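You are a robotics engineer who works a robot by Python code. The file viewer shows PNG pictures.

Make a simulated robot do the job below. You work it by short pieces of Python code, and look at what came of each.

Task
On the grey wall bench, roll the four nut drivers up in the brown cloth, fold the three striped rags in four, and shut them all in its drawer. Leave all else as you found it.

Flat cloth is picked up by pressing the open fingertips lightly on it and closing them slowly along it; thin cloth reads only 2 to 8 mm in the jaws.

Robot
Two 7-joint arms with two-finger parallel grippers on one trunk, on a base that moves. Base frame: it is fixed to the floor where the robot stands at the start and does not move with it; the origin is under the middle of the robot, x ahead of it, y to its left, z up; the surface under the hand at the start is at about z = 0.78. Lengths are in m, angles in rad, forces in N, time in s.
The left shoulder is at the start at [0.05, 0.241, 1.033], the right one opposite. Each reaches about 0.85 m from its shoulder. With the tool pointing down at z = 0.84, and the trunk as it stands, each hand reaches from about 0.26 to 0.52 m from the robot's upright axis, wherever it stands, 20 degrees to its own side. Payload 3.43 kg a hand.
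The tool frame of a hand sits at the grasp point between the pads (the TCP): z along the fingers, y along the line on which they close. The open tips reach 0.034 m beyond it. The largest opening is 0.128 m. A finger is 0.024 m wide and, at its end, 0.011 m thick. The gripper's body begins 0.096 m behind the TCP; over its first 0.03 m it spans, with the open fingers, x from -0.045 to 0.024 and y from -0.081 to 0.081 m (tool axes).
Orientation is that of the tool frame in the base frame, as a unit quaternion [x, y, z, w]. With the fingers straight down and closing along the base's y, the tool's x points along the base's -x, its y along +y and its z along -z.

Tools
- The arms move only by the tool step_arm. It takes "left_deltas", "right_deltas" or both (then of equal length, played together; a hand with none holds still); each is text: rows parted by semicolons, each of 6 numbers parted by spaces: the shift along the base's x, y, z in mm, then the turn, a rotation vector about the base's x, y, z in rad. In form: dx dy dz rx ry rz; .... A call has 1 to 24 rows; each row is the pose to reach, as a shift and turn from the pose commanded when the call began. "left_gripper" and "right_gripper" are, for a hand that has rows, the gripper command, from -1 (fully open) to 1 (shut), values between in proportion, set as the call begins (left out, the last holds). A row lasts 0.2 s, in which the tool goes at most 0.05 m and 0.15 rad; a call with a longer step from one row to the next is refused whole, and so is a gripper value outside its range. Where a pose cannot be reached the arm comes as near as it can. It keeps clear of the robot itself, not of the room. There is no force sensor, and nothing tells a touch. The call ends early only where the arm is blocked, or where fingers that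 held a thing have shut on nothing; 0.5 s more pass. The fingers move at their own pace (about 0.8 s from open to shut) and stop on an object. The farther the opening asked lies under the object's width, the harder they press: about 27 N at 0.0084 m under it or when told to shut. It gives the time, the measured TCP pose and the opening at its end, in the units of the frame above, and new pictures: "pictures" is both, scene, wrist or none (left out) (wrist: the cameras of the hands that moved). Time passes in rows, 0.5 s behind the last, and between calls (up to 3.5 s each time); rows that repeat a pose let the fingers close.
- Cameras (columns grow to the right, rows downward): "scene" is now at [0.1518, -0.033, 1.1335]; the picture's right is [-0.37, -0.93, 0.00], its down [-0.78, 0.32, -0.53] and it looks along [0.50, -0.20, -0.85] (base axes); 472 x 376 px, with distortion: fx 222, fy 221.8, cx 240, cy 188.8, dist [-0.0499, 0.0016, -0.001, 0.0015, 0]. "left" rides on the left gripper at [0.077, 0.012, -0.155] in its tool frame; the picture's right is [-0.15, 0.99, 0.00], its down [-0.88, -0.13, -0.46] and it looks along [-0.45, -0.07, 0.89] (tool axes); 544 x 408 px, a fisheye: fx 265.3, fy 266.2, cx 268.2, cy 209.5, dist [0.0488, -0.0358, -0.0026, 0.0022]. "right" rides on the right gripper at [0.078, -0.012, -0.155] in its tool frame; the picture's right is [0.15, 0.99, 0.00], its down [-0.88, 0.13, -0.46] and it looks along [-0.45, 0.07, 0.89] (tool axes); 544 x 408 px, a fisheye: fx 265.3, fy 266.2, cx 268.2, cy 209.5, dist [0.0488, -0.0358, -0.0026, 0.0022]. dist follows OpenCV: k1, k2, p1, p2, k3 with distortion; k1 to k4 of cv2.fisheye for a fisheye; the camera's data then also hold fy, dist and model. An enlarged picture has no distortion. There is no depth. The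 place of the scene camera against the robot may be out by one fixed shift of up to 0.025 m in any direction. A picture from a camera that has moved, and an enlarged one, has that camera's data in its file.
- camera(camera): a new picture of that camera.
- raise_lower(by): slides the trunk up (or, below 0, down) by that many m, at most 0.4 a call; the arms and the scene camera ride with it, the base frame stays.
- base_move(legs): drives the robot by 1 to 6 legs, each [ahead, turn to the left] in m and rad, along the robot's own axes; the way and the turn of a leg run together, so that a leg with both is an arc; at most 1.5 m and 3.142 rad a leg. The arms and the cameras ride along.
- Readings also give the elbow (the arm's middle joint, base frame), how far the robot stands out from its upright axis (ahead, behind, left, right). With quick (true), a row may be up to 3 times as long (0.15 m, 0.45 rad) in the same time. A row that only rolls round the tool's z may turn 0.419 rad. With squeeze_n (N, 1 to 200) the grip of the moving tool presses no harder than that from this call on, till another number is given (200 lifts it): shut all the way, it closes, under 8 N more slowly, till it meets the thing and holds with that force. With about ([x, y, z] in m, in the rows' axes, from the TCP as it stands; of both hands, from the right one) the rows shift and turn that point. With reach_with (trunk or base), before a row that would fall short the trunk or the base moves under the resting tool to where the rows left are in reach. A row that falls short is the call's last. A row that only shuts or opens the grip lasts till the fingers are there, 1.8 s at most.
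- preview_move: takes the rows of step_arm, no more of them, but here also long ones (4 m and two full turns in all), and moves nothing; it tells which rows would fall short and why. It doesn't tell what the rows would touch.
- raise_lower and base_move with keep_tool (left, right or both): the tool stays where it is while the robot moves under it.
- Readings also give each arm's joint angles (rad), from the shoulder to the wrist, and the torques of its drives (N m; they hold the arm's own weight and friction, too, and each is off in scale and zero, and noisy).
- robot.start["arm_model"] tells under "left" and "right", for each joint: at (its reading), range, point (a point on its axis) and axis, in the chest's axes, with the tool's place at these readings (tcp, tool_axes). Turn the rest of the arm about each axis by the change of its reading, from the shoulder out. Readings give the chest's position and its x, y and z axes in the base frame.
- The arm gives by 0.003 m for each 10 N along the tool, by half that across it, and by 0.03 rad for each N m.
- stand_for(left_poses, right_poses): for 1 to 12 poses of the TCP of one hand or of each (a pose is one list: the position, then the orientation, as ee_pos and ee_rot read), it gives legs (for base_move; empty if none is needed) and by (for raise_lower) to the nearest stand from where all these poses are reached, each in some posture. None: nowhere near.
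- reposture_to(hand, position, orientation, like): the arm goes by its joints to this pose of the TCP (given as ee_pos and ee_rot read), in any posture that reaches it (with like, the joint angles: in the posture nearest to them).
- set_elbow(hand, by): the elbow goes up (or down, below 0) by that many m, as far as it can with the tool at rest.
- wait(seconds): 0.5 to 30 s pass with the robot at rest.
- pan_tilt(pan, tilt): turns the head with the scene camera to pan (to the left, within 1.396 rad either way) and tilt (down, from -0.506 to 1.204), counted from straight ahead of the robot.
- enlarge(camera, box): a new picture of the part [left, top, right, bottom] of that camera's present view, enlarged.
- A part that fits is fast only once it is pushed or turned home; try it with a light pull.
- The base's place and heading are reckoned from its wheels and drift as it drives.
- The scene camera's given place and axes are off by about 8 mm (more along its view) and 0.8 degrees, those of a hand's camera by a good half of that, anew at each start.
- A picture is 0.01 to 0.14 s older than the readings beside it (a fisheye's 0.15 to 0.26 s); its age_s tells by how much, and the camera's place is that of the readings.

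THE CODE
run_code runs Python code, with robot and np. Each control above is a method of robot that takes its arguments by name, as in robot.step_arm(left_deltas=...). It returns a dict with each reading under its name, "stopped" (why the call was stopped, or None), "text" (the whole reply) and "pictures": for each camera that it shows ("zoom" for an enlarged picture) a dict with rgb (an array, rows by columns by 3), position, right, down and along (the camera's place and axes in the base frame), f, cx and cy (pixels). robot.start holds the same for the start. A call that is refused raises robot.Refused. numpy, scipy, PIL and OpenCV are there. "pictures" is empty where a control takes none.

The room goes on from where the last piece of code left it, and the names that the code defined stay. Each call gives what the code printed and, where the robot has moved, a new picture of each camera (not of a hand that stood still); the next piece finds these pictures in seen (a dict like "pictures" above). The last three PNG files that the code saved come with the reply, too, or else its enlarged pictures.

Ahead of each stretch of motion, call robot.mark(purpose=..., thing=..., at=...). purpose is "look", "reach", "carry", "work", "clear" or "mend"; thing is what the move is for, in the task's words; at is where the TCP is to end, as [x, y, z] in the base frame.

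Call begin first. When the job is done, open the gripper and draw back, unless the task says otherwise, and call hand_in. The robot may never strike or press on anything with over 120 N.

Request:
begin()

```text
The code runs in /workdir/runs/start0.
t: 0.0
left_ee_pos: [0.4819, 0.1923, 0.8743]
left_ee_rot: [-0.002, 1.0, 0.0, 0.001]
left_finger_gap: 0.1282
left_joint angles: [1.777, 0.702, -1.609, 1.66, -1.407, 1.651, -2.176]
left_joint torques: [12.9, -0.22, 6.13, -0.69, -0.08, 0.0, 0.13]
left_elbow: [0.294, 0.426, 1.083]
right_ee_pos: [0.4163, -0.1437, 0.9093]
right_ee_rot: [0.0, 1.0, 0.0, 0.0]
right_finger_gap: 0.1282
right_joint angles: [1.84, 0.663, -1.534, 1.866, -1.307, 1.7, -1.918]
right_joint torques: [12.41, -1.06, 5.94, -1.75, 0.02, 0.0, -0.11]
right_elbow: [0.297, -0.416, 1.101]
trunk travel left (down, up): [-0.204, 0.197]
robot x, y, heading: [0.0054, 0.0006, 0.001]
stands out: [0.53, 0.28, 0.49, 0.48]
chest position: [0.0, -0.0, 1.0325]
chest axes: [[1.0, 0.0, 0.0], [0.0, 1.0, 0.0], [0.0, 0.0, 1.0]]
head pan, tilt: [-0.384, 1.007]
at 0 s; pictures: scene, right, left
```

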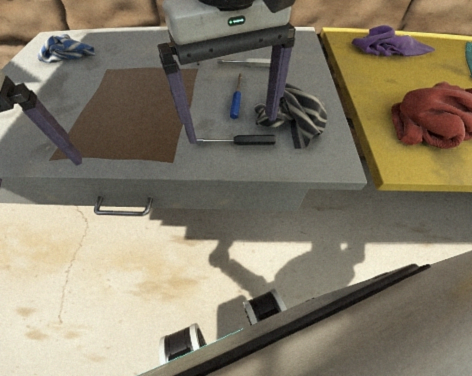

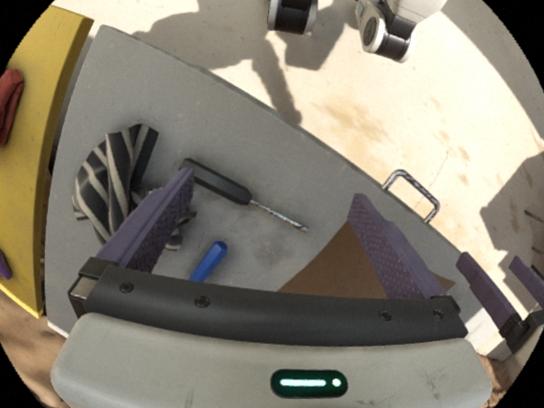

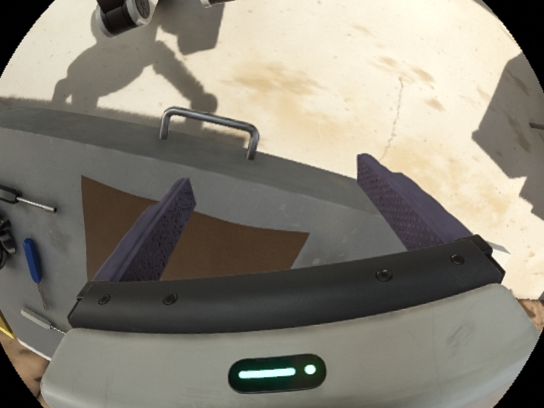

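```python
import json
for k,v in robot.start.items():
    if k=='pictures':
        for c,p in v.items():
            print(c,{kk:(vv if kk!='rgb' else vv.shape) for kk,vv in p.items()})
    else: print(k,v)
z=robot.enlarge(camera='scene',box=[0,0,236,188])
z=robot.enlarge(camera='scene',box=[180,0,400,188])
print(z.keys())
print({kk:(vv if kk!='rgb' else vv.shape) for kk,vv in z['pictures']['zoom'].items()})
```

```text
stopped None
text t: 0.0
left_ee_pos: [0.4819, 0.1923, 0.8743]
left_ee_rot: [-0.002, 1.0, 0.0, 0.001]
left_finger_gap: 0.1282
left_joint angles: [1.777, 0.702, -1.609, 1.66, -1.407, 1.651, -2.176]
left_joint torques: [12.9, -0.22, 6.13, -0.69, -0.08, 0.0, 0.13]
left_elbow: [0.294, 0.426, 1.083]
right_ee_pos: [0.4163, -0.1437, 0.9093]
right_ee_rot: [0.0, 1.0, 0.0, 0.0]
right_finger_gap: 0.1282
right_joint angles: [1.84, 0.663, -1.534, 1.866, -1.307, 1.7, -1.918]
right_joint torques: [12.41, -1.06, 5.94, -1.75, 0.02, 0.0, -0.11]
right_elbow: [0.297, -0.416, 1.101]
trunk travel left (down, up): [-0.204, 0.197]
robot x, y, heading: [0.0054, 0.0006, 0.001]
stands out: [0.53, 0.28, 0.49, 0.48]
chest position: [0.0, -0.0, 1.0325]
chest axes: [[1.0, 0.0, 0.0], [0.0, 1.0, 0.0], [0.0, 0.0, 1.0]]
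head pan, tilt: [-0.384, 1.007]
t 0.0
left_ee_pos [0.4819, 0.1923, 0.8743]
left_ee_rot [-0.002, 1.0, 0.0, 0.001]
left_finger_gap 0.1282
left_joint angles [1.777, 0.702, -1.609, 1.66, -1.407, 1.651, -2.176]
left_joint torques [12.9, -0.22, 6.13, -0.69, -0.08, 0.0, 0.13]
left_elbow [0.294, 0.426, 1.083]
right_ee_pos [0.4163, -0.1437, 0.9093]
right_ee_rot [0.0, 1.0, 0.0, 0.0]
right_finger_gap 0.1282
right_joint angles [1.84, 0.663, -1.534, 1.866, -1.307, 1.7, -1.918]
right_joint torques [12.41, -1.06, 5.94, -1.75, 0.02, 0.0, -0.11]
right_elbow [0.297, -0.416, 1.101]
trunk travel left (down, up) [-0.204, 0.197]
robot x, y, heading [0.0054, 0.0006, 0.001]
stands out [0.53, 0.28, 0.49, 0.48]
chest position [0.0, -0.0, 1.0325]
chest axes [[1.0, 0.0, 0.0], [0.0, 1.0, 0.0], [0.0, 0.0, 1.0]]
head pan, tilt [-0.384, 1.007]
scene {'position': array([ 0.1518, -0.033 ,  1.1335]), 'right': array([-0.3744, -0.9273,  0.    ]), 'down': array([-0.7838,  0.3165, -0.5342]), 'along': array([ 0.4954, -0.2   , -0.8453]), 'f': 222.0, 'cx': 240.0, 'cy': 188.8, 'fy': 221.8, 'dist': array([-0.0499,  0.0016, -0.001 ,  0.0015,  0.    ]), 'model': 'radial', 'age_s': 0.048, 'rgb': (376, 472, 3)}
right {'position': array([ 0.3395, -0.1557,  1.0649]), 'right': array([-1.470e-01,  9.891e-01,  1.000e-04]), 'down': array([0.8799, 0.1308, 0.4568]), 'along': array([ 0.4518,  0.0672, -0.8896]), 'f': 265.3, 'cx': 268.2, 'cy': 209.5, 'fy': 266.2, 'dist': array([ 0.0488, -0.0358, -0.0026,  0.0022]), 'model': 'fisheye', 'age_s': 0.195, 'rgb': (408, 544, 3)}
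left {'position': array([0.4039, 0.2044, 1.0291]), 'right': array([1.433e-01, 9.897e-01, 8.000e-04]), 'down': array([ 0.8796, -0.1277,  0.4582]), 'along': array([ 0.4535, -0.0649, -0.8888]), 'f': 265.3, 'cx': 268.2, 'cy': 209.5, 'fy': 266.2, 'dist': array([ 0.0488, -0.0358, -0.0026,  0.0022]), 'model': 'fisheye', 'age_s': 0.244, 'rgb': (408, 544, 3)}
arm_model {'left': {'at': [1.77762, 0.7018, -1.60972, 1.65981, -1.40604, 1.65056, -2.17712], 'range': [[-1.15192, 2.96706], [-0.40143, 2.56563], [-2.56563, 2.56563], [0.03491, 2.51327], [-2.86234, 2.86234], [-2.00713, 2.00713], [-3.00197, 3.00197]], 'point': [[0.05, 0.1767, 0.0], [0.05, 0.2411, 0.0], [0.1195, 0.3012, 0.0146], [0.2945, 0.426, 0.0505], [0.3653, 0.3591, 0.0615], [0.4816, 0.1923, 0.0778], [0.4817, 0.1923, 0.0228]], 'axis': [[0.0, -1.0, 0.0], [-0.2053, 0.0, 0.9787], [-0.7474, -0.6456, -0.1568], [0.1806, 0.0297, -0.9831], [-0.5704, 0.8174, -0.0801], [0.82, 0.5723, 0.001], [-0.0011, -0.0002, 1.0]], 'slides': [False, False, False, False, False, False, False], 'tcp': [0.4819, 0.1924, -0.1582], 'tool_axes': [[-1.0, -0.0031, -0.0011], [-0.0031, 1.0, 0.0002], [0.0011, 0.0002, -1.0]]}, 'right': {'at': [1.83975, 0.66305, -1.53432, 1.86541, -1.3069, 1.70047, -1.91864], 'range': [[-1.15192, 2.96706], [-0.40143, 2.56563], [-2.56563, 2.56563], [0.03491, 2.51327], [-2.86234, 2.86234], [-2.00713, 2.00713], [-3.00197, 3.00197]], 'point': [[0.05, -0.1768, 0.0], [0.05, -0.2412, 0.0], [0.1207, -0.2984, 0.0195], [0.2972, -0.4162, 0.0689], [0.3475, -0.3339, 0.0865], [0.4164, -0.1437, 0.1128], [0.4164, -0.1437, 0.0578]], 'axis': [[0.0, -1.0, 0.0], [0.2657, 0.0, -0.9641], [0.7598, -0.6155, 0.2094], [-0.2872, -0.0287, 0.9574], [0.3375, 0.9324, 0.1292], [-0.9403, 0.3403, 0.0005], [-0.0006, 0.0, -1.0]], 'slides': [False, False, False, False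, False, False, False], 'tcp': [0.4163, -0.1437, -0.1232], 'tool_axes': [[-1.0, -0.0006, 0.0006], [-0.0006, 1.0, 0.0], [-0.0006, 0.0, -1.0]]}}
dict_keys(['stopped', 'text', '1.88 times; it has an f, cx and cy of its own', 'pictures'])
{'position': array([ 0.1518, -0.033 ,  1.1335]), 'right': array([-0.3744, -0.9273,  0.    ]), 'down': array([-0.7838,  0.3165, -0.5342]), 'along': array([ 0.4954, -0.2   , -0.8453]), 'f': 416.5, 'cx': 135.1, 'cy': 377.6, 'age_s': 0.048, 'rgb': (376, 472, 3)}
at 0 s; pictures: 002_zoom.png, 003_zoom.png
```

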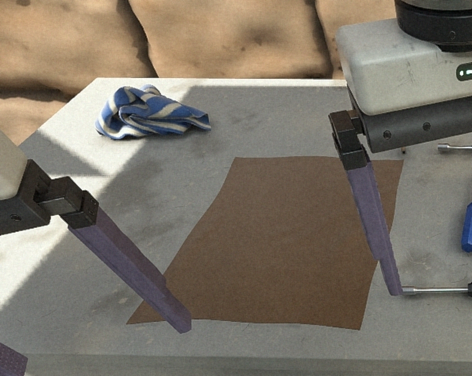

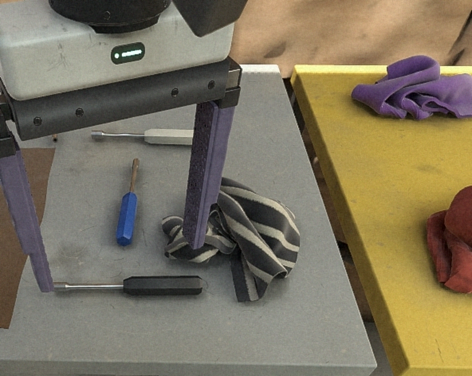

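```python
import cv2
from PIL import Image
from scipy.spatial.transform import Rotation as R
np.set_printoptions(precision=4,suppress=True)
def save(p,name,s=2):
    im=p['rgb'] if isinstance(p,dict) else p
    Image.fromarray(cv2.resize(im,None,fx=s,fy=s,interpolation=cv2.INTER_CUBIC)).save(name+'.png')
def Kof(p): return np.array([[p['f'],0,p['cx']],[0,p.get('fy',p['f']),p['cy']],[0,0,1.]])
def Rof(p): return np.array([p['right'],p['down'],p['along']]).T
def ray(p,uv):
    uv=np.array(uv,float).reshape(-1,1,2)
    m=p.get('model')
    if m=='fisheye': n=cv2.fisheye.undistortPoints(uv,Kof(p),np.array(p['dist'],float))
    elif m=='radial': n=cv2.undistortPoints(uv,Kof(p),np.array(p['dist'],float))
    else: n=cv2.undistortPoints(uv,Kof(p),np.zeros(5))
    n=n.reshape(-1,2); d=np.c_[n,np.ones(len(n))]@Rof(p).T
    return d/np.linalg.norm(d,axis=1,keepdims=True)
def hit(p,uv,z):
    d=ray(p,uv); o=np.array(p['position'])
    return o+d*((z-o[2])/d[:,2:3])
def proj(p,X):
    X=np.array(X,float).reshape(-1,3); c=(X-np.array(p['position']))@Rof(p)
    m=p.get('model'); fy=p.get('fy',p['f'])
    if m=='fisheye':
        r=np.hypot(c[:,0],c[:,1])+1e-12; th=np.arctan2(r,c[:,2]); k=p['dist']
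        td=th*(1+k[0]*th**2+k[1]*th**4+k[2]*th**6+k[3]*th**8)
        u=np.c_[p['f']*td*c[:,0]/r+p['cx'],fy*td*c[:,1]/r+p['cy']]; u[th>1.35]=-1e4; return u
    zz=np.maximum(c[:,2],1e-6); x=c[:,0]/zz;y=c[:,1]/zz; r2=x*x+y*y
    if m=='radial':
        k1,k2,p1,p2,k3=p['dist']; g=1+k1*r2+k2*r2**2+k3*r2**3
        x,y=x*g+2*p1*x*y+p2*(r2+2*x*x),y*g+p1*(r2+2*y*y)+2*p2*x*y
    u=np.c_[p['f']*x+p['cx'],fy*y+p['cy']]; u[(c[:,2]<0.01)|(r2>4)]=-1e4; return u
def tri(obs):
    A=np.zeros((3,3));b=np.zeros(3);L=[]
    for p,uv in obs:
        d=ray(p,uv)[0];o=np.array(p['position']);M=np.eye(3)-np.outer(d,d);A+=M;b+=M@o;L.append((M,o))
    X=np.linalg.solve(A,b); return X,[float(np.linalg.norm(M@(X-o))) for M,o in L]
P0=robot.start['pictures']
robot.mark(purpose='look',thing='grey wall bench',at=[0.4819,0.1923,0.8743])
r=robot.pan_tilt(pan=0.25,tilt=0.7)
S1=r['pictures']['scene']; save(S1,'s1')
print(r['text'])
```

```text
t: 1.4
left_ee_pos: [0.4819, 0.1923, 0.8743]
left_ee_rot: [-0.002, 1.0, 0.0, 0.001]
left_finger_gap: 0.1282
left_joint angles: [1.777, 0.702, -1.609, 1.66, -1.407, 1.651, -2.176]
left_joint torques: [12.73, -0.2, 6.17, -0.63, -0.09, -0.03, 0.08]
left_elbow: [0.294, 0.426, 1.083]
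right_ee_pos: [0.4162, -0.1437, 0.9093]
right_ee_rot: [0.0, 1.0, 0.0, 0.0]
right_finger_gap: 0.1282
right_joint angles: [1.84, 0.663, -1.534, 1.866, -1.307, 1.7, -1.918]
right_joint torques: [12.55, -1.24, 5.96, -1.81, 0.02, 0.01, -0.09]
right_elbow: [0.297, -0.416, 1.101]
trunk travel left (down, up): [-0.204, 0.197]
robot x, y, heading: [0.0054, 0.0006, 0.001]
stands out: [0.53, 0.28, 0.49, 0.48]
chest position: [0.0, -0.0, 1.0325]
chest axes: [[1.0, 0.0, 0.0], [0.0, 1.0, 0.0], [0.0, 0.0, 1.0]]
head pan, tilt: [0.251, 0.7]
at 1 s; pictures: scene, s1.png
```

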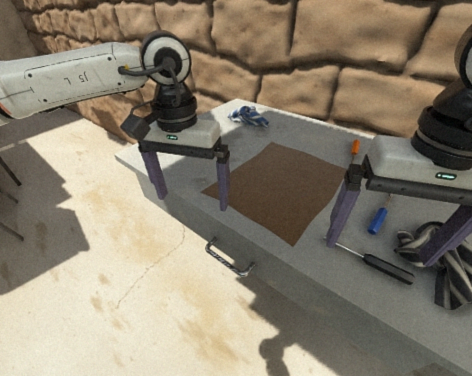

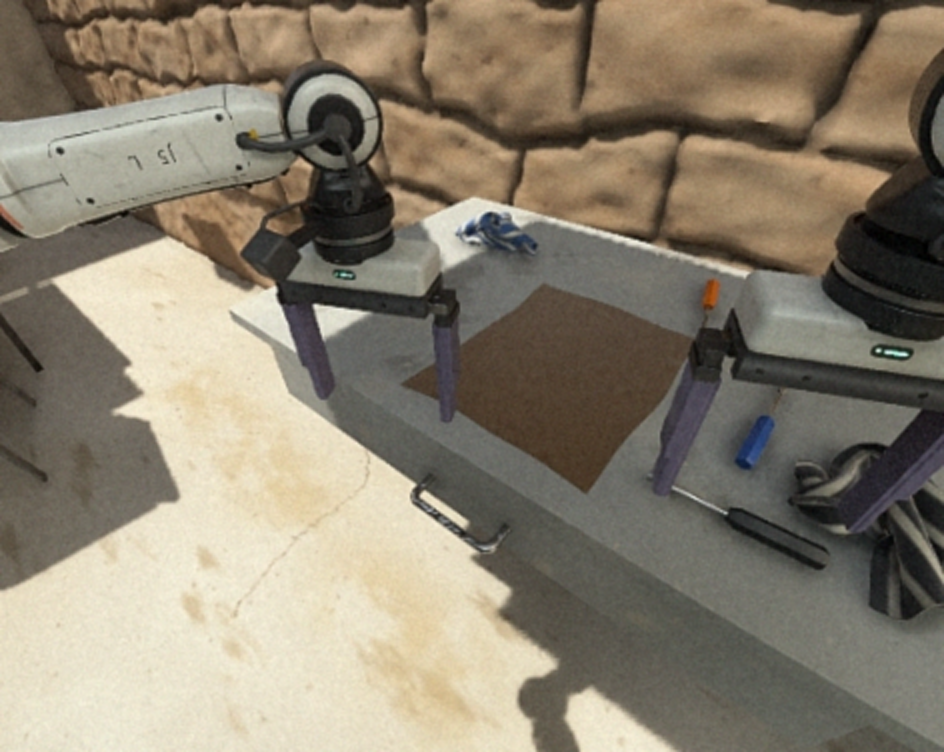

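```python
r=robot.pan_tilt(pan=-0.95,tilt=0.65)
S2=r['pictures']['scene']; save(S2,'s2')
```

```text
at 3 s; pictures: scene, s2.png
```

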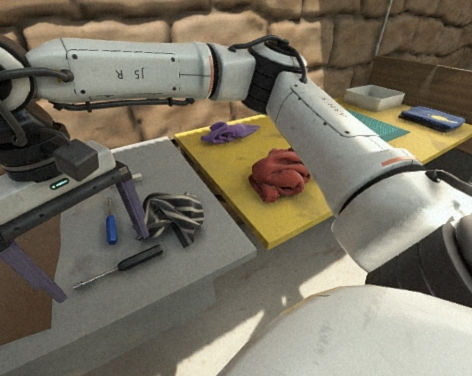

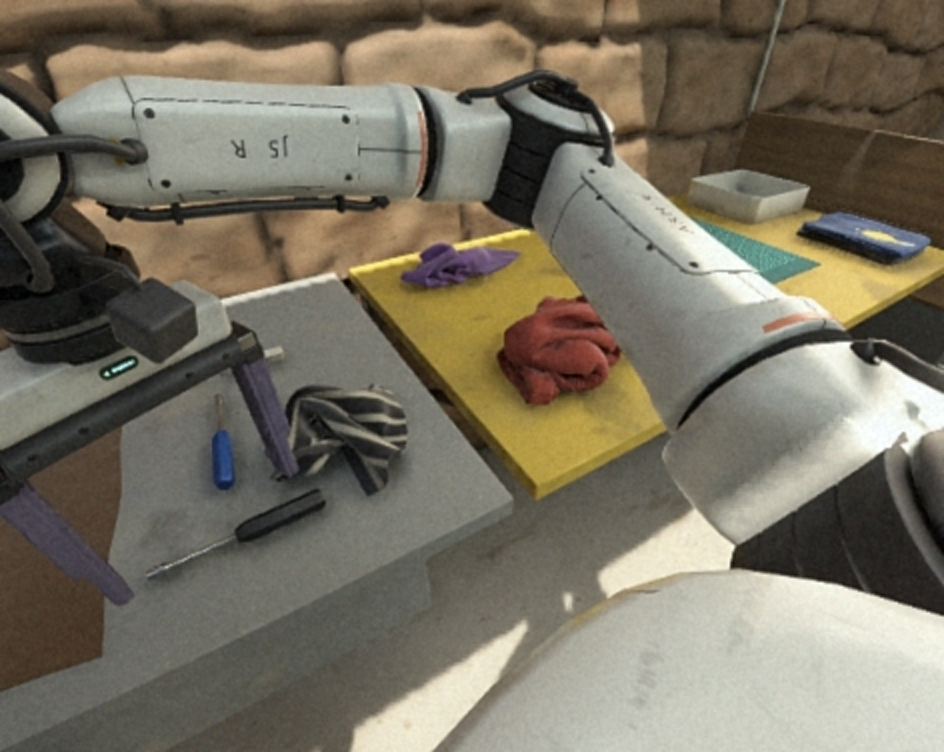

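```python
p=P0['scene']
for n,uv in dict(FR=(366,182),BR=(315,27),BL=(41,32),F1=(0,177),clFL=(50,160),clFR=(173,162),clBL=(107,69),clBR=(198,69)).items():
    print(n,hit(p,uv,0.78))
for n,uv in dict(FL=(115,155),BL=(238,99),clFL=(201,192),clFR=(293,245),clBL=(273,142),F=(472,360)).items():
    print(n,hit(S1,uv,0.78))
def ortho(p,z,x0,x1,y0,y1,res=0.001,ang=0.,org=(0,0)):
    xs=np.arange(x1,x0,-res);ys=np.arange(y1,y0,-res)
    Y,X=np.meshgrid(ys,xs);c,s=np.cos(ang),np.sin(ang)
    W=np.c_[org[0]+c*X.ravel()-s*Y.ravel(),org[1]+s*X.ravel()+c*Y.ravel(),np.full(X.size,z)]
    u=proj(p,W).astype(np.float32).reshape(X.shape+(2,))
    return cv2.remap(p['rgb'],u[...,0],u[...,1],cv2.INTER_CUBIC)
ims=[ortho(q,0.78,0.1,1.1,-0.7,0.6,0.002) for q in (p,S1,S2,P0['right'])]
save(np.vstack([np.hstack(ims[:2]),np.hstack(ims[2:])]),'o',1)
```

```text
FR [[ 0.2815 -0.35    0.78  ]]
BR [[ 0.9127 -0.639   0.78  ]]
BL [[1.325  0.3366 0.78  ]]
F1 [[0.574  0.3398 0.78  ]]
clFL [[0.5797 0.2354 0.78  ]]
clFR [[ 0.4708 -0.0134  0.78  ]]
clBL [[0.9059 0.0961 0.78  ]]
clBR [[ 0.7904 -0.1577  0.78  ]]
FL [[0.6883 0.5926 0.78  ]]
BL [[1.3311 0.3338 0.78  ]]
clFL [[0.5832 0.2381 0.78  ]]
clFR [[ 0.473  -0.0105  0.78  ]]
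clBL [[0.9053 0.091  0.78  ]]
F [[ 0.3251 -0.2866  0.78  ]]
at 3 s; pictures: o.png
```

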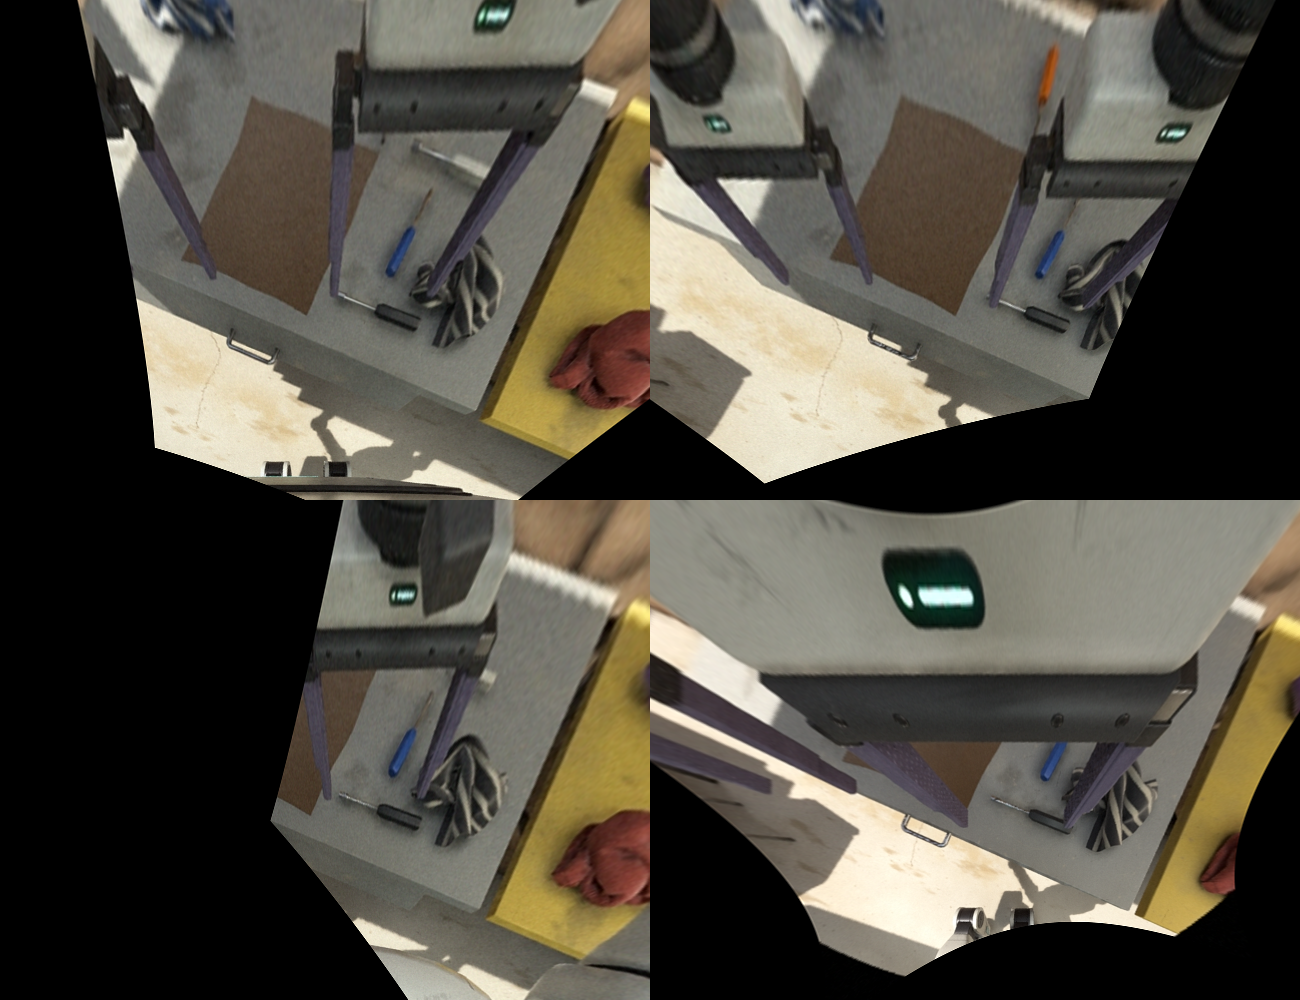

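```python
save(P0['right'],'r0');save(P0['left'],'l0')
print(hit(P0['right'],[(292,33),(390,58),(300,10),(385,40)],0.07))
print(hit(P0['left'],[(120,35),(210,3)],0.07))
# handle corners
print(tri([(P0['scene'],(96,212)),(P0['left'],(256,125)),(P0['right'],(439,205))]))
print(tri([(P0['scene'],(147,213)),(P0['left'],(167,110)),(P0['right'],(400,171))]))
print(tri([(P0['scene'],(173,162)),(P0['left'],(81,175)),(P0['right'],(349,221))]))
print(tri([(P0['scene'],(50,160)),(P0['left'],(310,233)),(P0['right'],(455,284))]))
print(tri([(P0['scene'],(366,182)),(P0['right'],(101,25))]))
```

```text
[[ 0.1473 -0.0999  0.07  ]
 [ 0.1491  0.2771  0.07  ]
 [ 0.0545 -0.0855  0.07  ]
 [ 0.0856  0.2439  0.07  ]]
[[ 0.0977 -0.3048  0.07  ]
 [ 0.084   0.0511  0.07  ]]
(array([0.4666, 0.1799, 0.6946]), [0.006839012260712228, 0.01156951276376016, 0.0107063150440707])
(array([0.4227, 0.0722, 0.6973]), [0.0049487978377178105, 0.008256902540202653, 0.008508859695925942])
(array([ 0.4685, -0.0231,  0.7829]), [0.009529586601338768, 0.013695974395065997, 0.017129395480193824])
(array([0.5814, 0.2308, 0.7734]), [0.007686232773927747, 0.008701411151987094, 0.00816444943887617])
(array([ 0.2813, -0.353 ,  0.7802]), [0.0024451314086414637, 0.0024451314086411935])
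at 3 s; pictures: r0.png, l0.png
```

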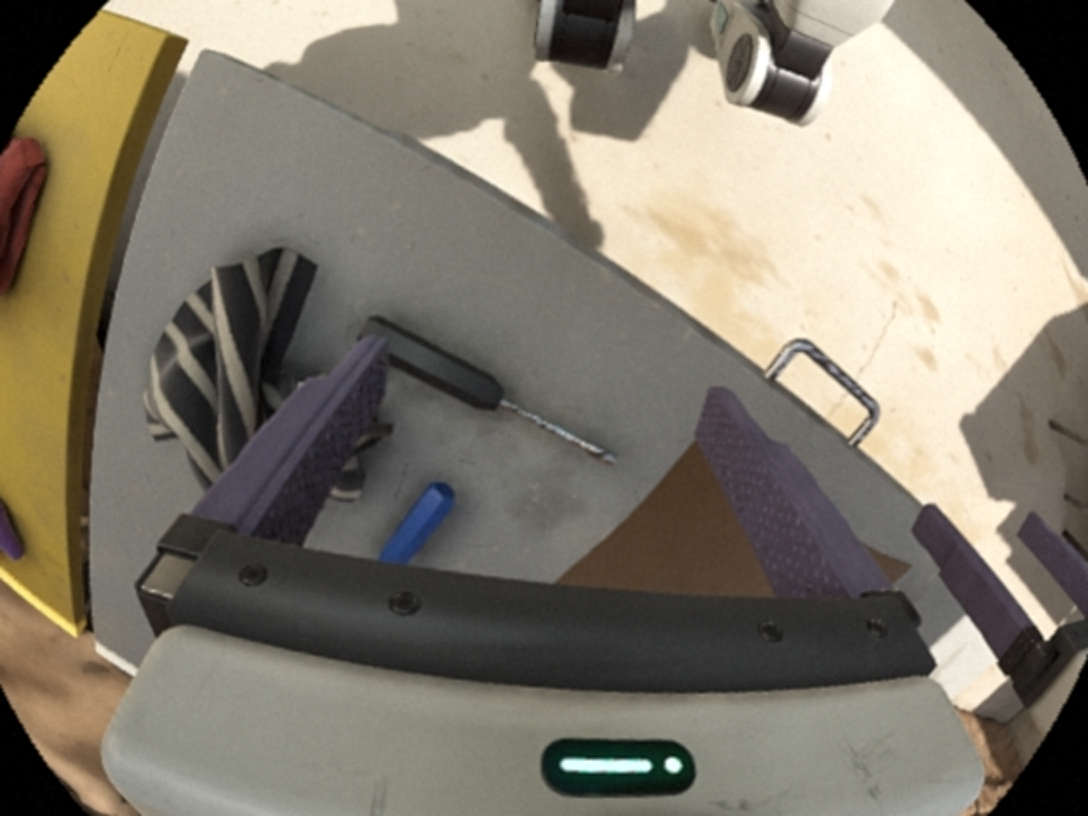

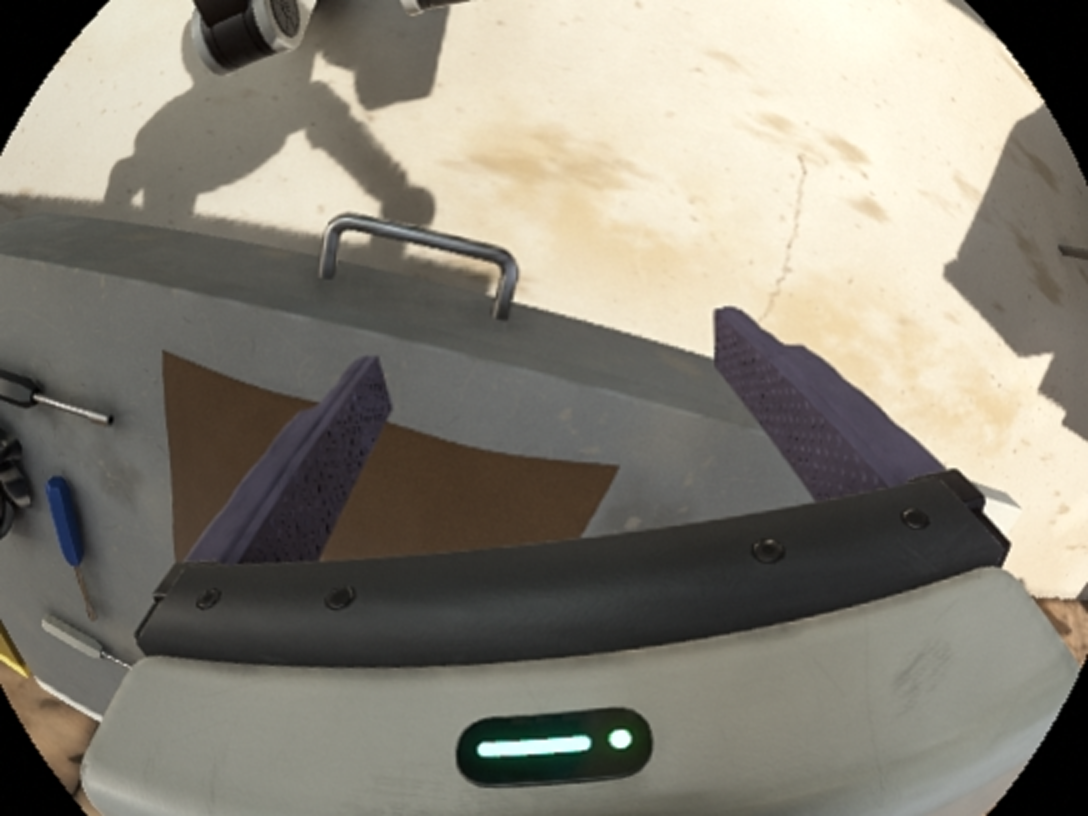

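```python
TH=-0.407
def rot2(a): return np.array([[np.cos(a),-np.sin(a)],[np.sin(a),np.cos(a)]])
cur=rot2(-TH)@np.array([0.0054,0.0006]); tgt=np.array([0.07,0.29]); d=tgt-cur; h=np.arctan2(d[1],d[0])
legs=[[0,float(h+TH-0.001)],[float(np.linalg.norm(d)),0],[0,float(-h)],[0.07,0]]
print(legs)
e=rot2(TH)@np.array([0.14+0.41,0.29-0.144])
robot.mark(purpose='reach',thing='nut drivers and brown cloth on the grey wall bench',at=[e[0],e[1],0.909])
r=robot.base_move(legs=legs); print(r['text'])
r=robot.pan_tilt(pan=0,tilt=0.85)
S3=r['pictures']['scene']; save(S3,'s3')
```

```text
[[0, 0.9393839886468137], [0.2946338971530581, 0], [0, -1.3473839886468137], [0.07, 0]]
t: 11.8
left_ee_pos: [0.7593, 0.2026, 0.8743]
left_ee_rot: [0.196, 0.981, 0.0, 0.0]
left_finger_gap: 0.1282
left_joint angles: [1.777, 0.702, -1.607, 1.66, -1.407, 1.651, -2.176]
left_joint torques: [13.29, 0.28, 6.2, -0.74, -0.05, -0.01, 0.11]
left_elbow: [0.677, 0.491, 1.083]
right_ee_pos: [0.5691, -0.0817, 0.909]
right_ee_rot: [0.197, 0.98, 0.0, -0.001]
right_finger_gap: 0.1282
right_joint angles: [1.838, 0.661, -1.534, 1.866, -1.307, 1.702, -1.918]
right_joint torques: [12.77, -0.67, 5.86, -1.77, 0.03, 0.03, -0.12]
right_elbow: [0.354, -0.287, 1.101]
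trunk travel left (down, up): [-0.204, 0.197]
robot x, y, heading: [0.24, 0.2094, -0.397]
stands out: [0.53, 0.28, 0.49, 0.47]
chest position: [0.2405, 0.2114, 1.0325]
chest axes: [[0.9224, -0.3862, -0.0002], [0.3862, 0.9224, 0.0], [0.0002, -0.0001, 1.0]]
head pan, tilt: [-0.949, 0.649]
at 13 s; pictures: scene, right, left, s3.png
```

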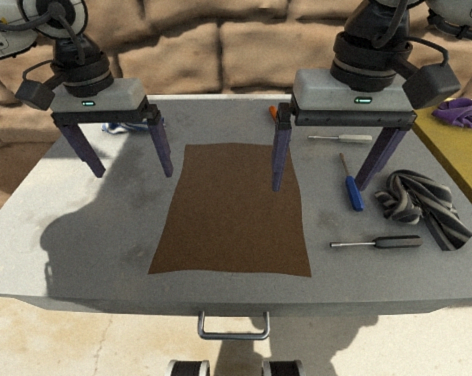

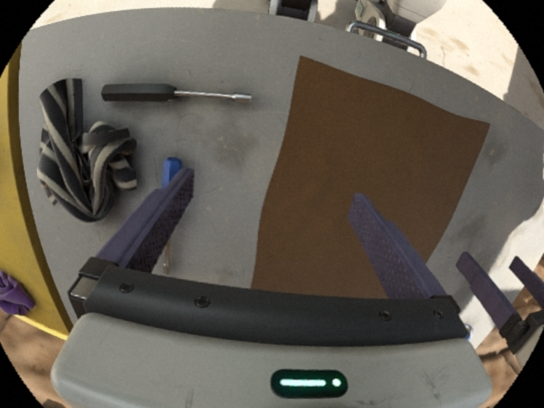

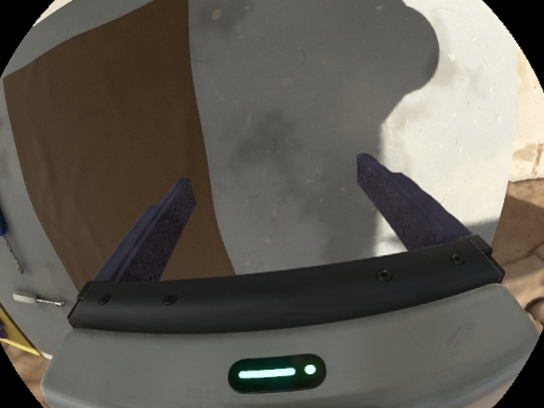

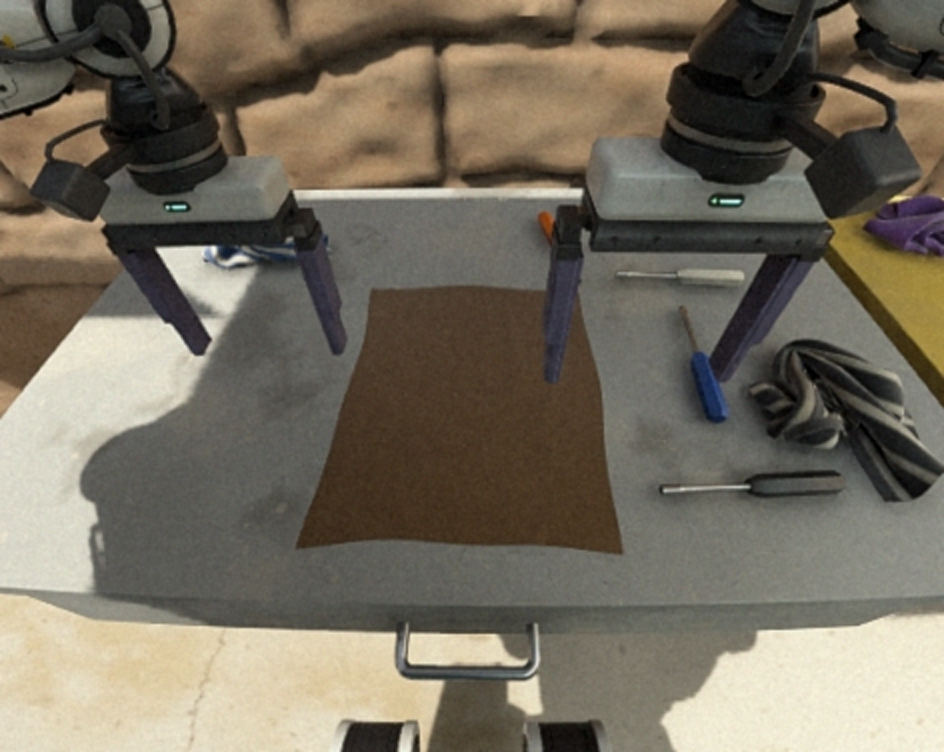

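```python
def zoom(cam,box,name=None,s=2):
    z=robot.enlarge(camera=cam,box=box)['pictures']['zoom']
    if name: save(z,name,s)
    return z
Z1=zoom('scene',[362,160,472,260],'z1')
Z2=zoom('right',[20,60,200,240],'z2')
Z3=zoom('scene',[260,90,430,260],'z3')
```

```text
at 13 s; pictures: z1.png, z2.png, z3.png
```

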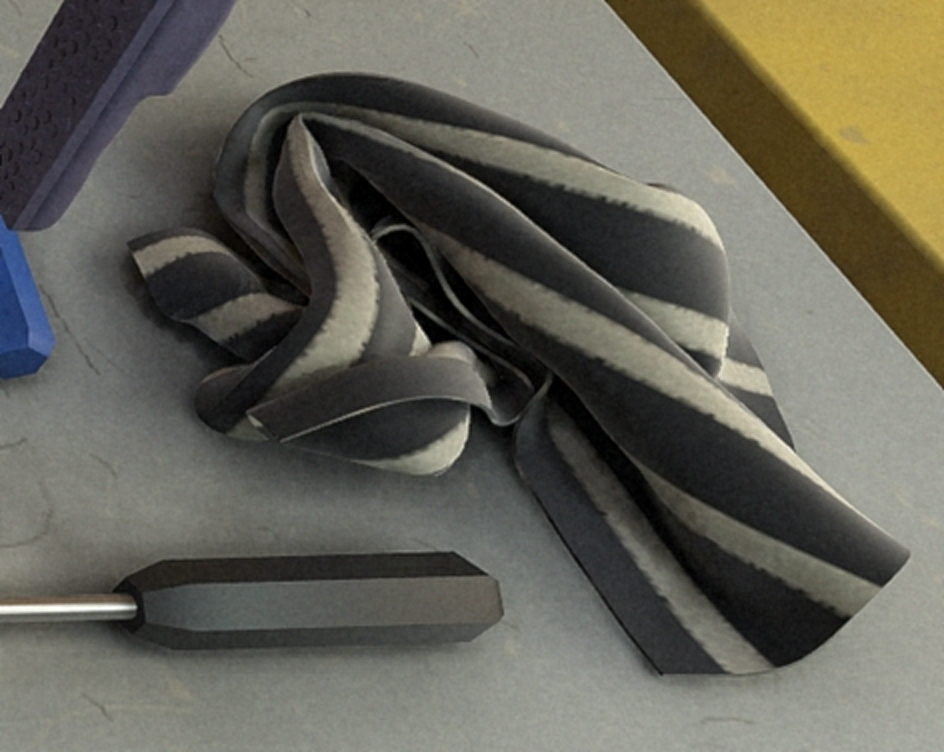

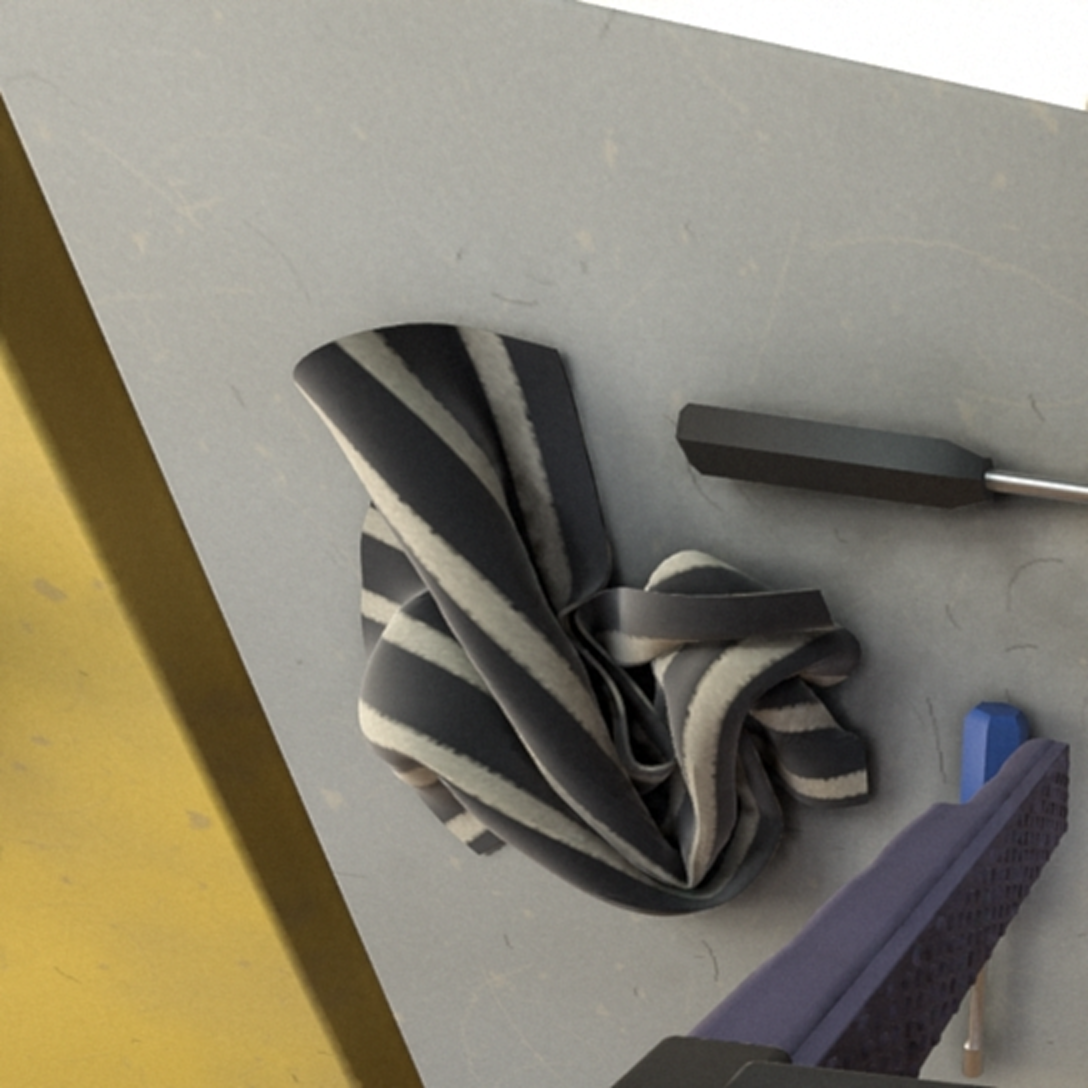

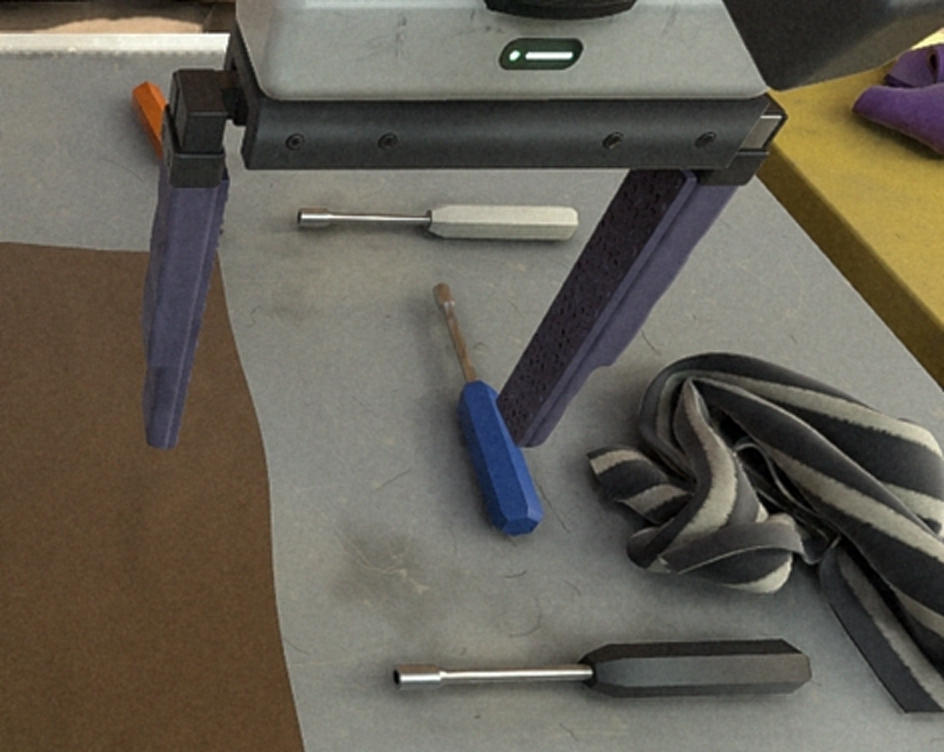

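```python
TH=-0.397; ORG=np.array([0.24,0.2094,0.]); RW=R.from_euler('z',TH).as_matrix()
def toW(p): return (np.array(p)-ORG)@RW
def toB(p): return np.array(p)@RW.T+ORG
ST=dict(r)
CAL={c:np.zeros(6) for c in ('scene','left','right')}
def W(p,cam,cal=None):
    q=dict(p); q['raw']=p; q['cam']=cam
    c=CAL[cam] if cal is None else cal
    Rm=RW.T@Rof(p); U,_,Vt=np.linalg.svd(Rm); Rm=U@Vt
    pos=toW(p['position'])
    pos=pos+(c[:3] if cam=='scene' else Rm@c[:3])
    Rm=Rm@R.from_rotvec(c[3:]).as_matrix()
    q['position']=pos;q['right'],q['down'],q['along']=Rm.T
    return q
def zoom(cam,box,name=None,s=2):
    z=robot.enlarge(camera=cam,box=[int(b) for b in box])['pictures']['zoom']
    if name: save(z,name,s)
    return W(z,cam)
def shot(cam,name=None,s=2):
    z=robot.camera(camera=cam)['pictures'][cam]
    if name: save(z,name,s)
    return W(z,cam)
def pose(h,st=None):
    st=st or ST
    return toW(st[h+'_ee_pos']), R.from_matrix(RW.T@R.from_quat(st[h+'_ee_rot']).as_matrix())
print(pose('left')[0],pose('right')[0])
A1=zoom('scene',[130,130,330,290],'a1')
A2=zoom('right',[220,20,520,300],'a2')
A3=zoom('left',[0,0,300,330],'a3')
print(A1['rgb'].shape,A2['rgb'].shape,A3['rgb'].shape)
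```

```text
[0.4818 0.1946 0.8745] [ 0.4163 -0.1413  0.9091]
(376, 472, 3) (544, 544, 3) (544, 544, 3)
at 13 s; pictures: a1.png, a2.png, a3.png
```

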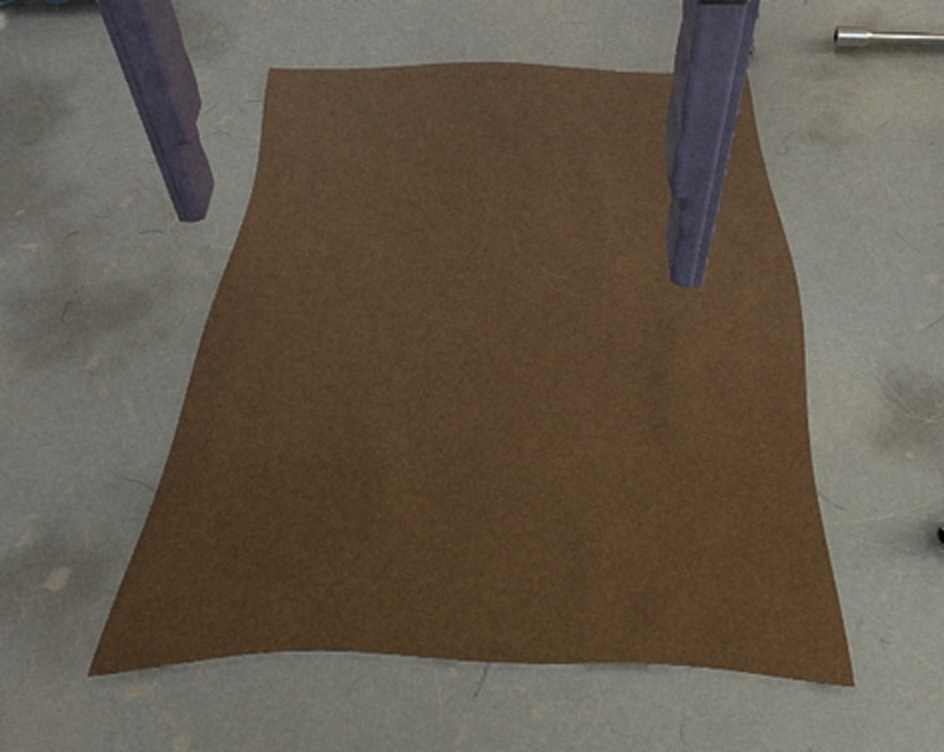

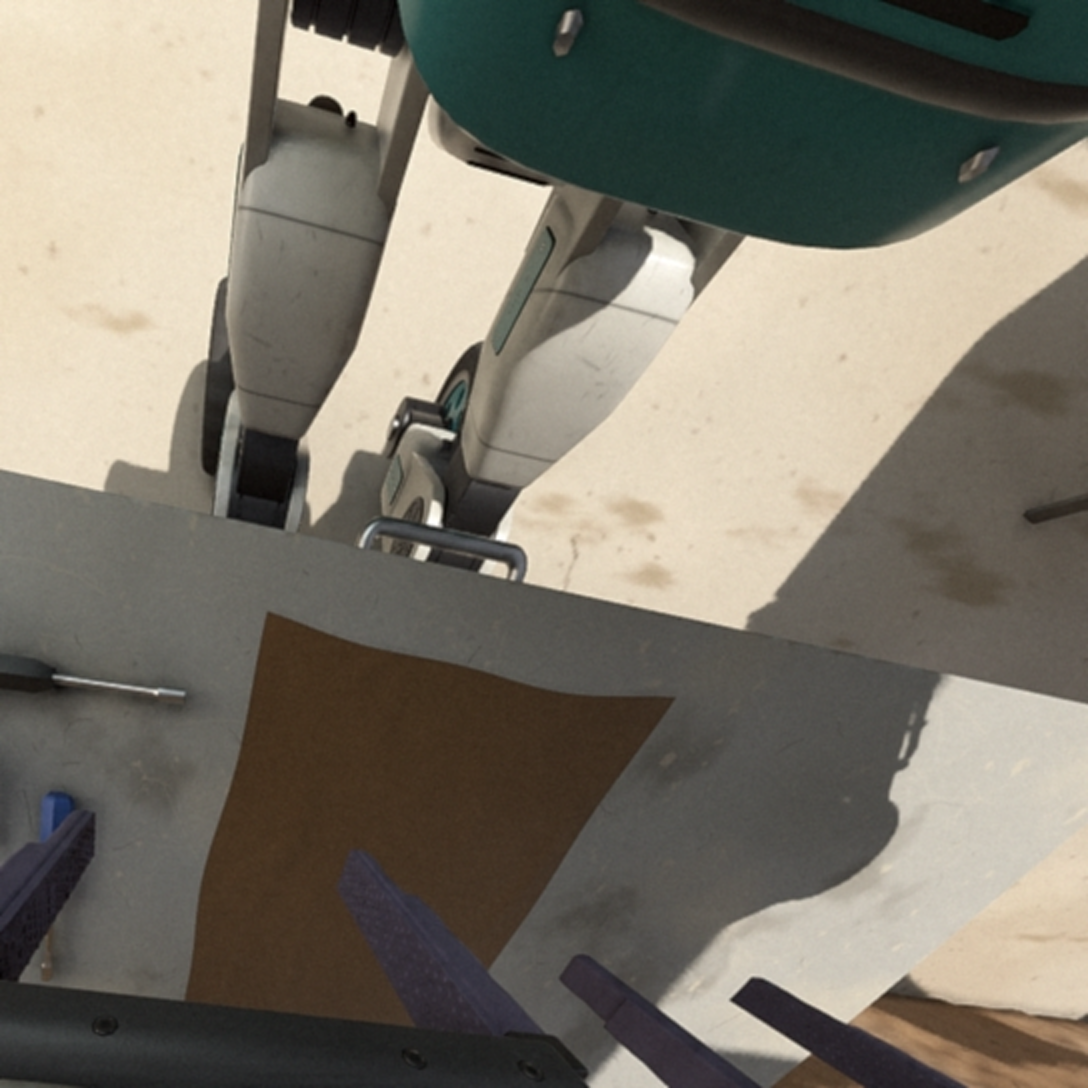

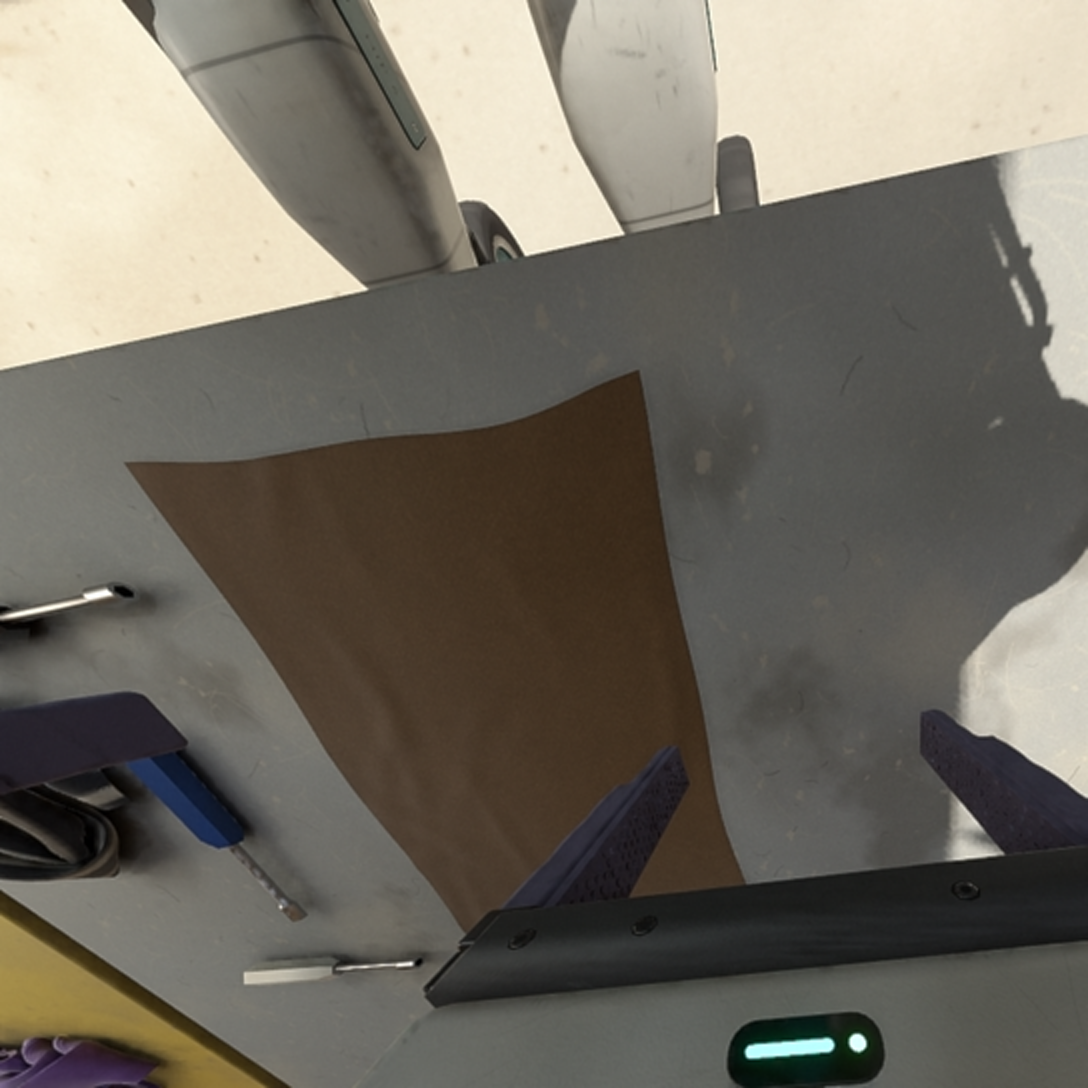

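```python
F1=zoom('scene',[70,110,190,205],'f1')
F2=zoom('scene',[260,120,380,215],'f2')
F3=zoom('left',[0,130,200,300],'f3')
def tips(h,st=None,x=0.,z=0.034,dy=0.0055):
    st=st or ST;p,Q=pose(h,st);g=st[h+'_finger_gap']/2+dy
    return np.array([p+Q.apply([x,g,z]),p+Q.apply([x,-g,z])])
for x in (-0.012,0,0.012):
    print(x,2*proj(F1,tips('left',x=x)).ravel(),2*proj(F2,tips('right',x=x)).ravel(),2*proj(F3,tips('left',x=x)).ravel(),2*proj(F3,tips('right',x=x)).ravel())
```

```text
-0.012 [341.935  470.0912 859.9934 468.6149] [181.0869 482.0736 813.2814 481.9763] [1551.3537  459.5048 1045.549   527.5071] [    30.1687    452.5835 -20000.     -20000.    ]
0 [324.4961 501.6565 851.9358 500.1205] [188.3138 522.6576 834.1268 522.5559] [1551.6498  417.3086 1032.7145  488.9479] [   -20.6427    399.9936 -20000.     -20000.    ]
0.012 [306.4144 534.385  843.5816 532.7858] [195.8588 565.0287 855.8901 564.9224] [1551.9625  372.7582 1019.1966  448.3355] [   -75.0125    343.7207 -20000.     -20000.    ]
at 13 s; pictures: f1.png, f2.png, f3.png
```

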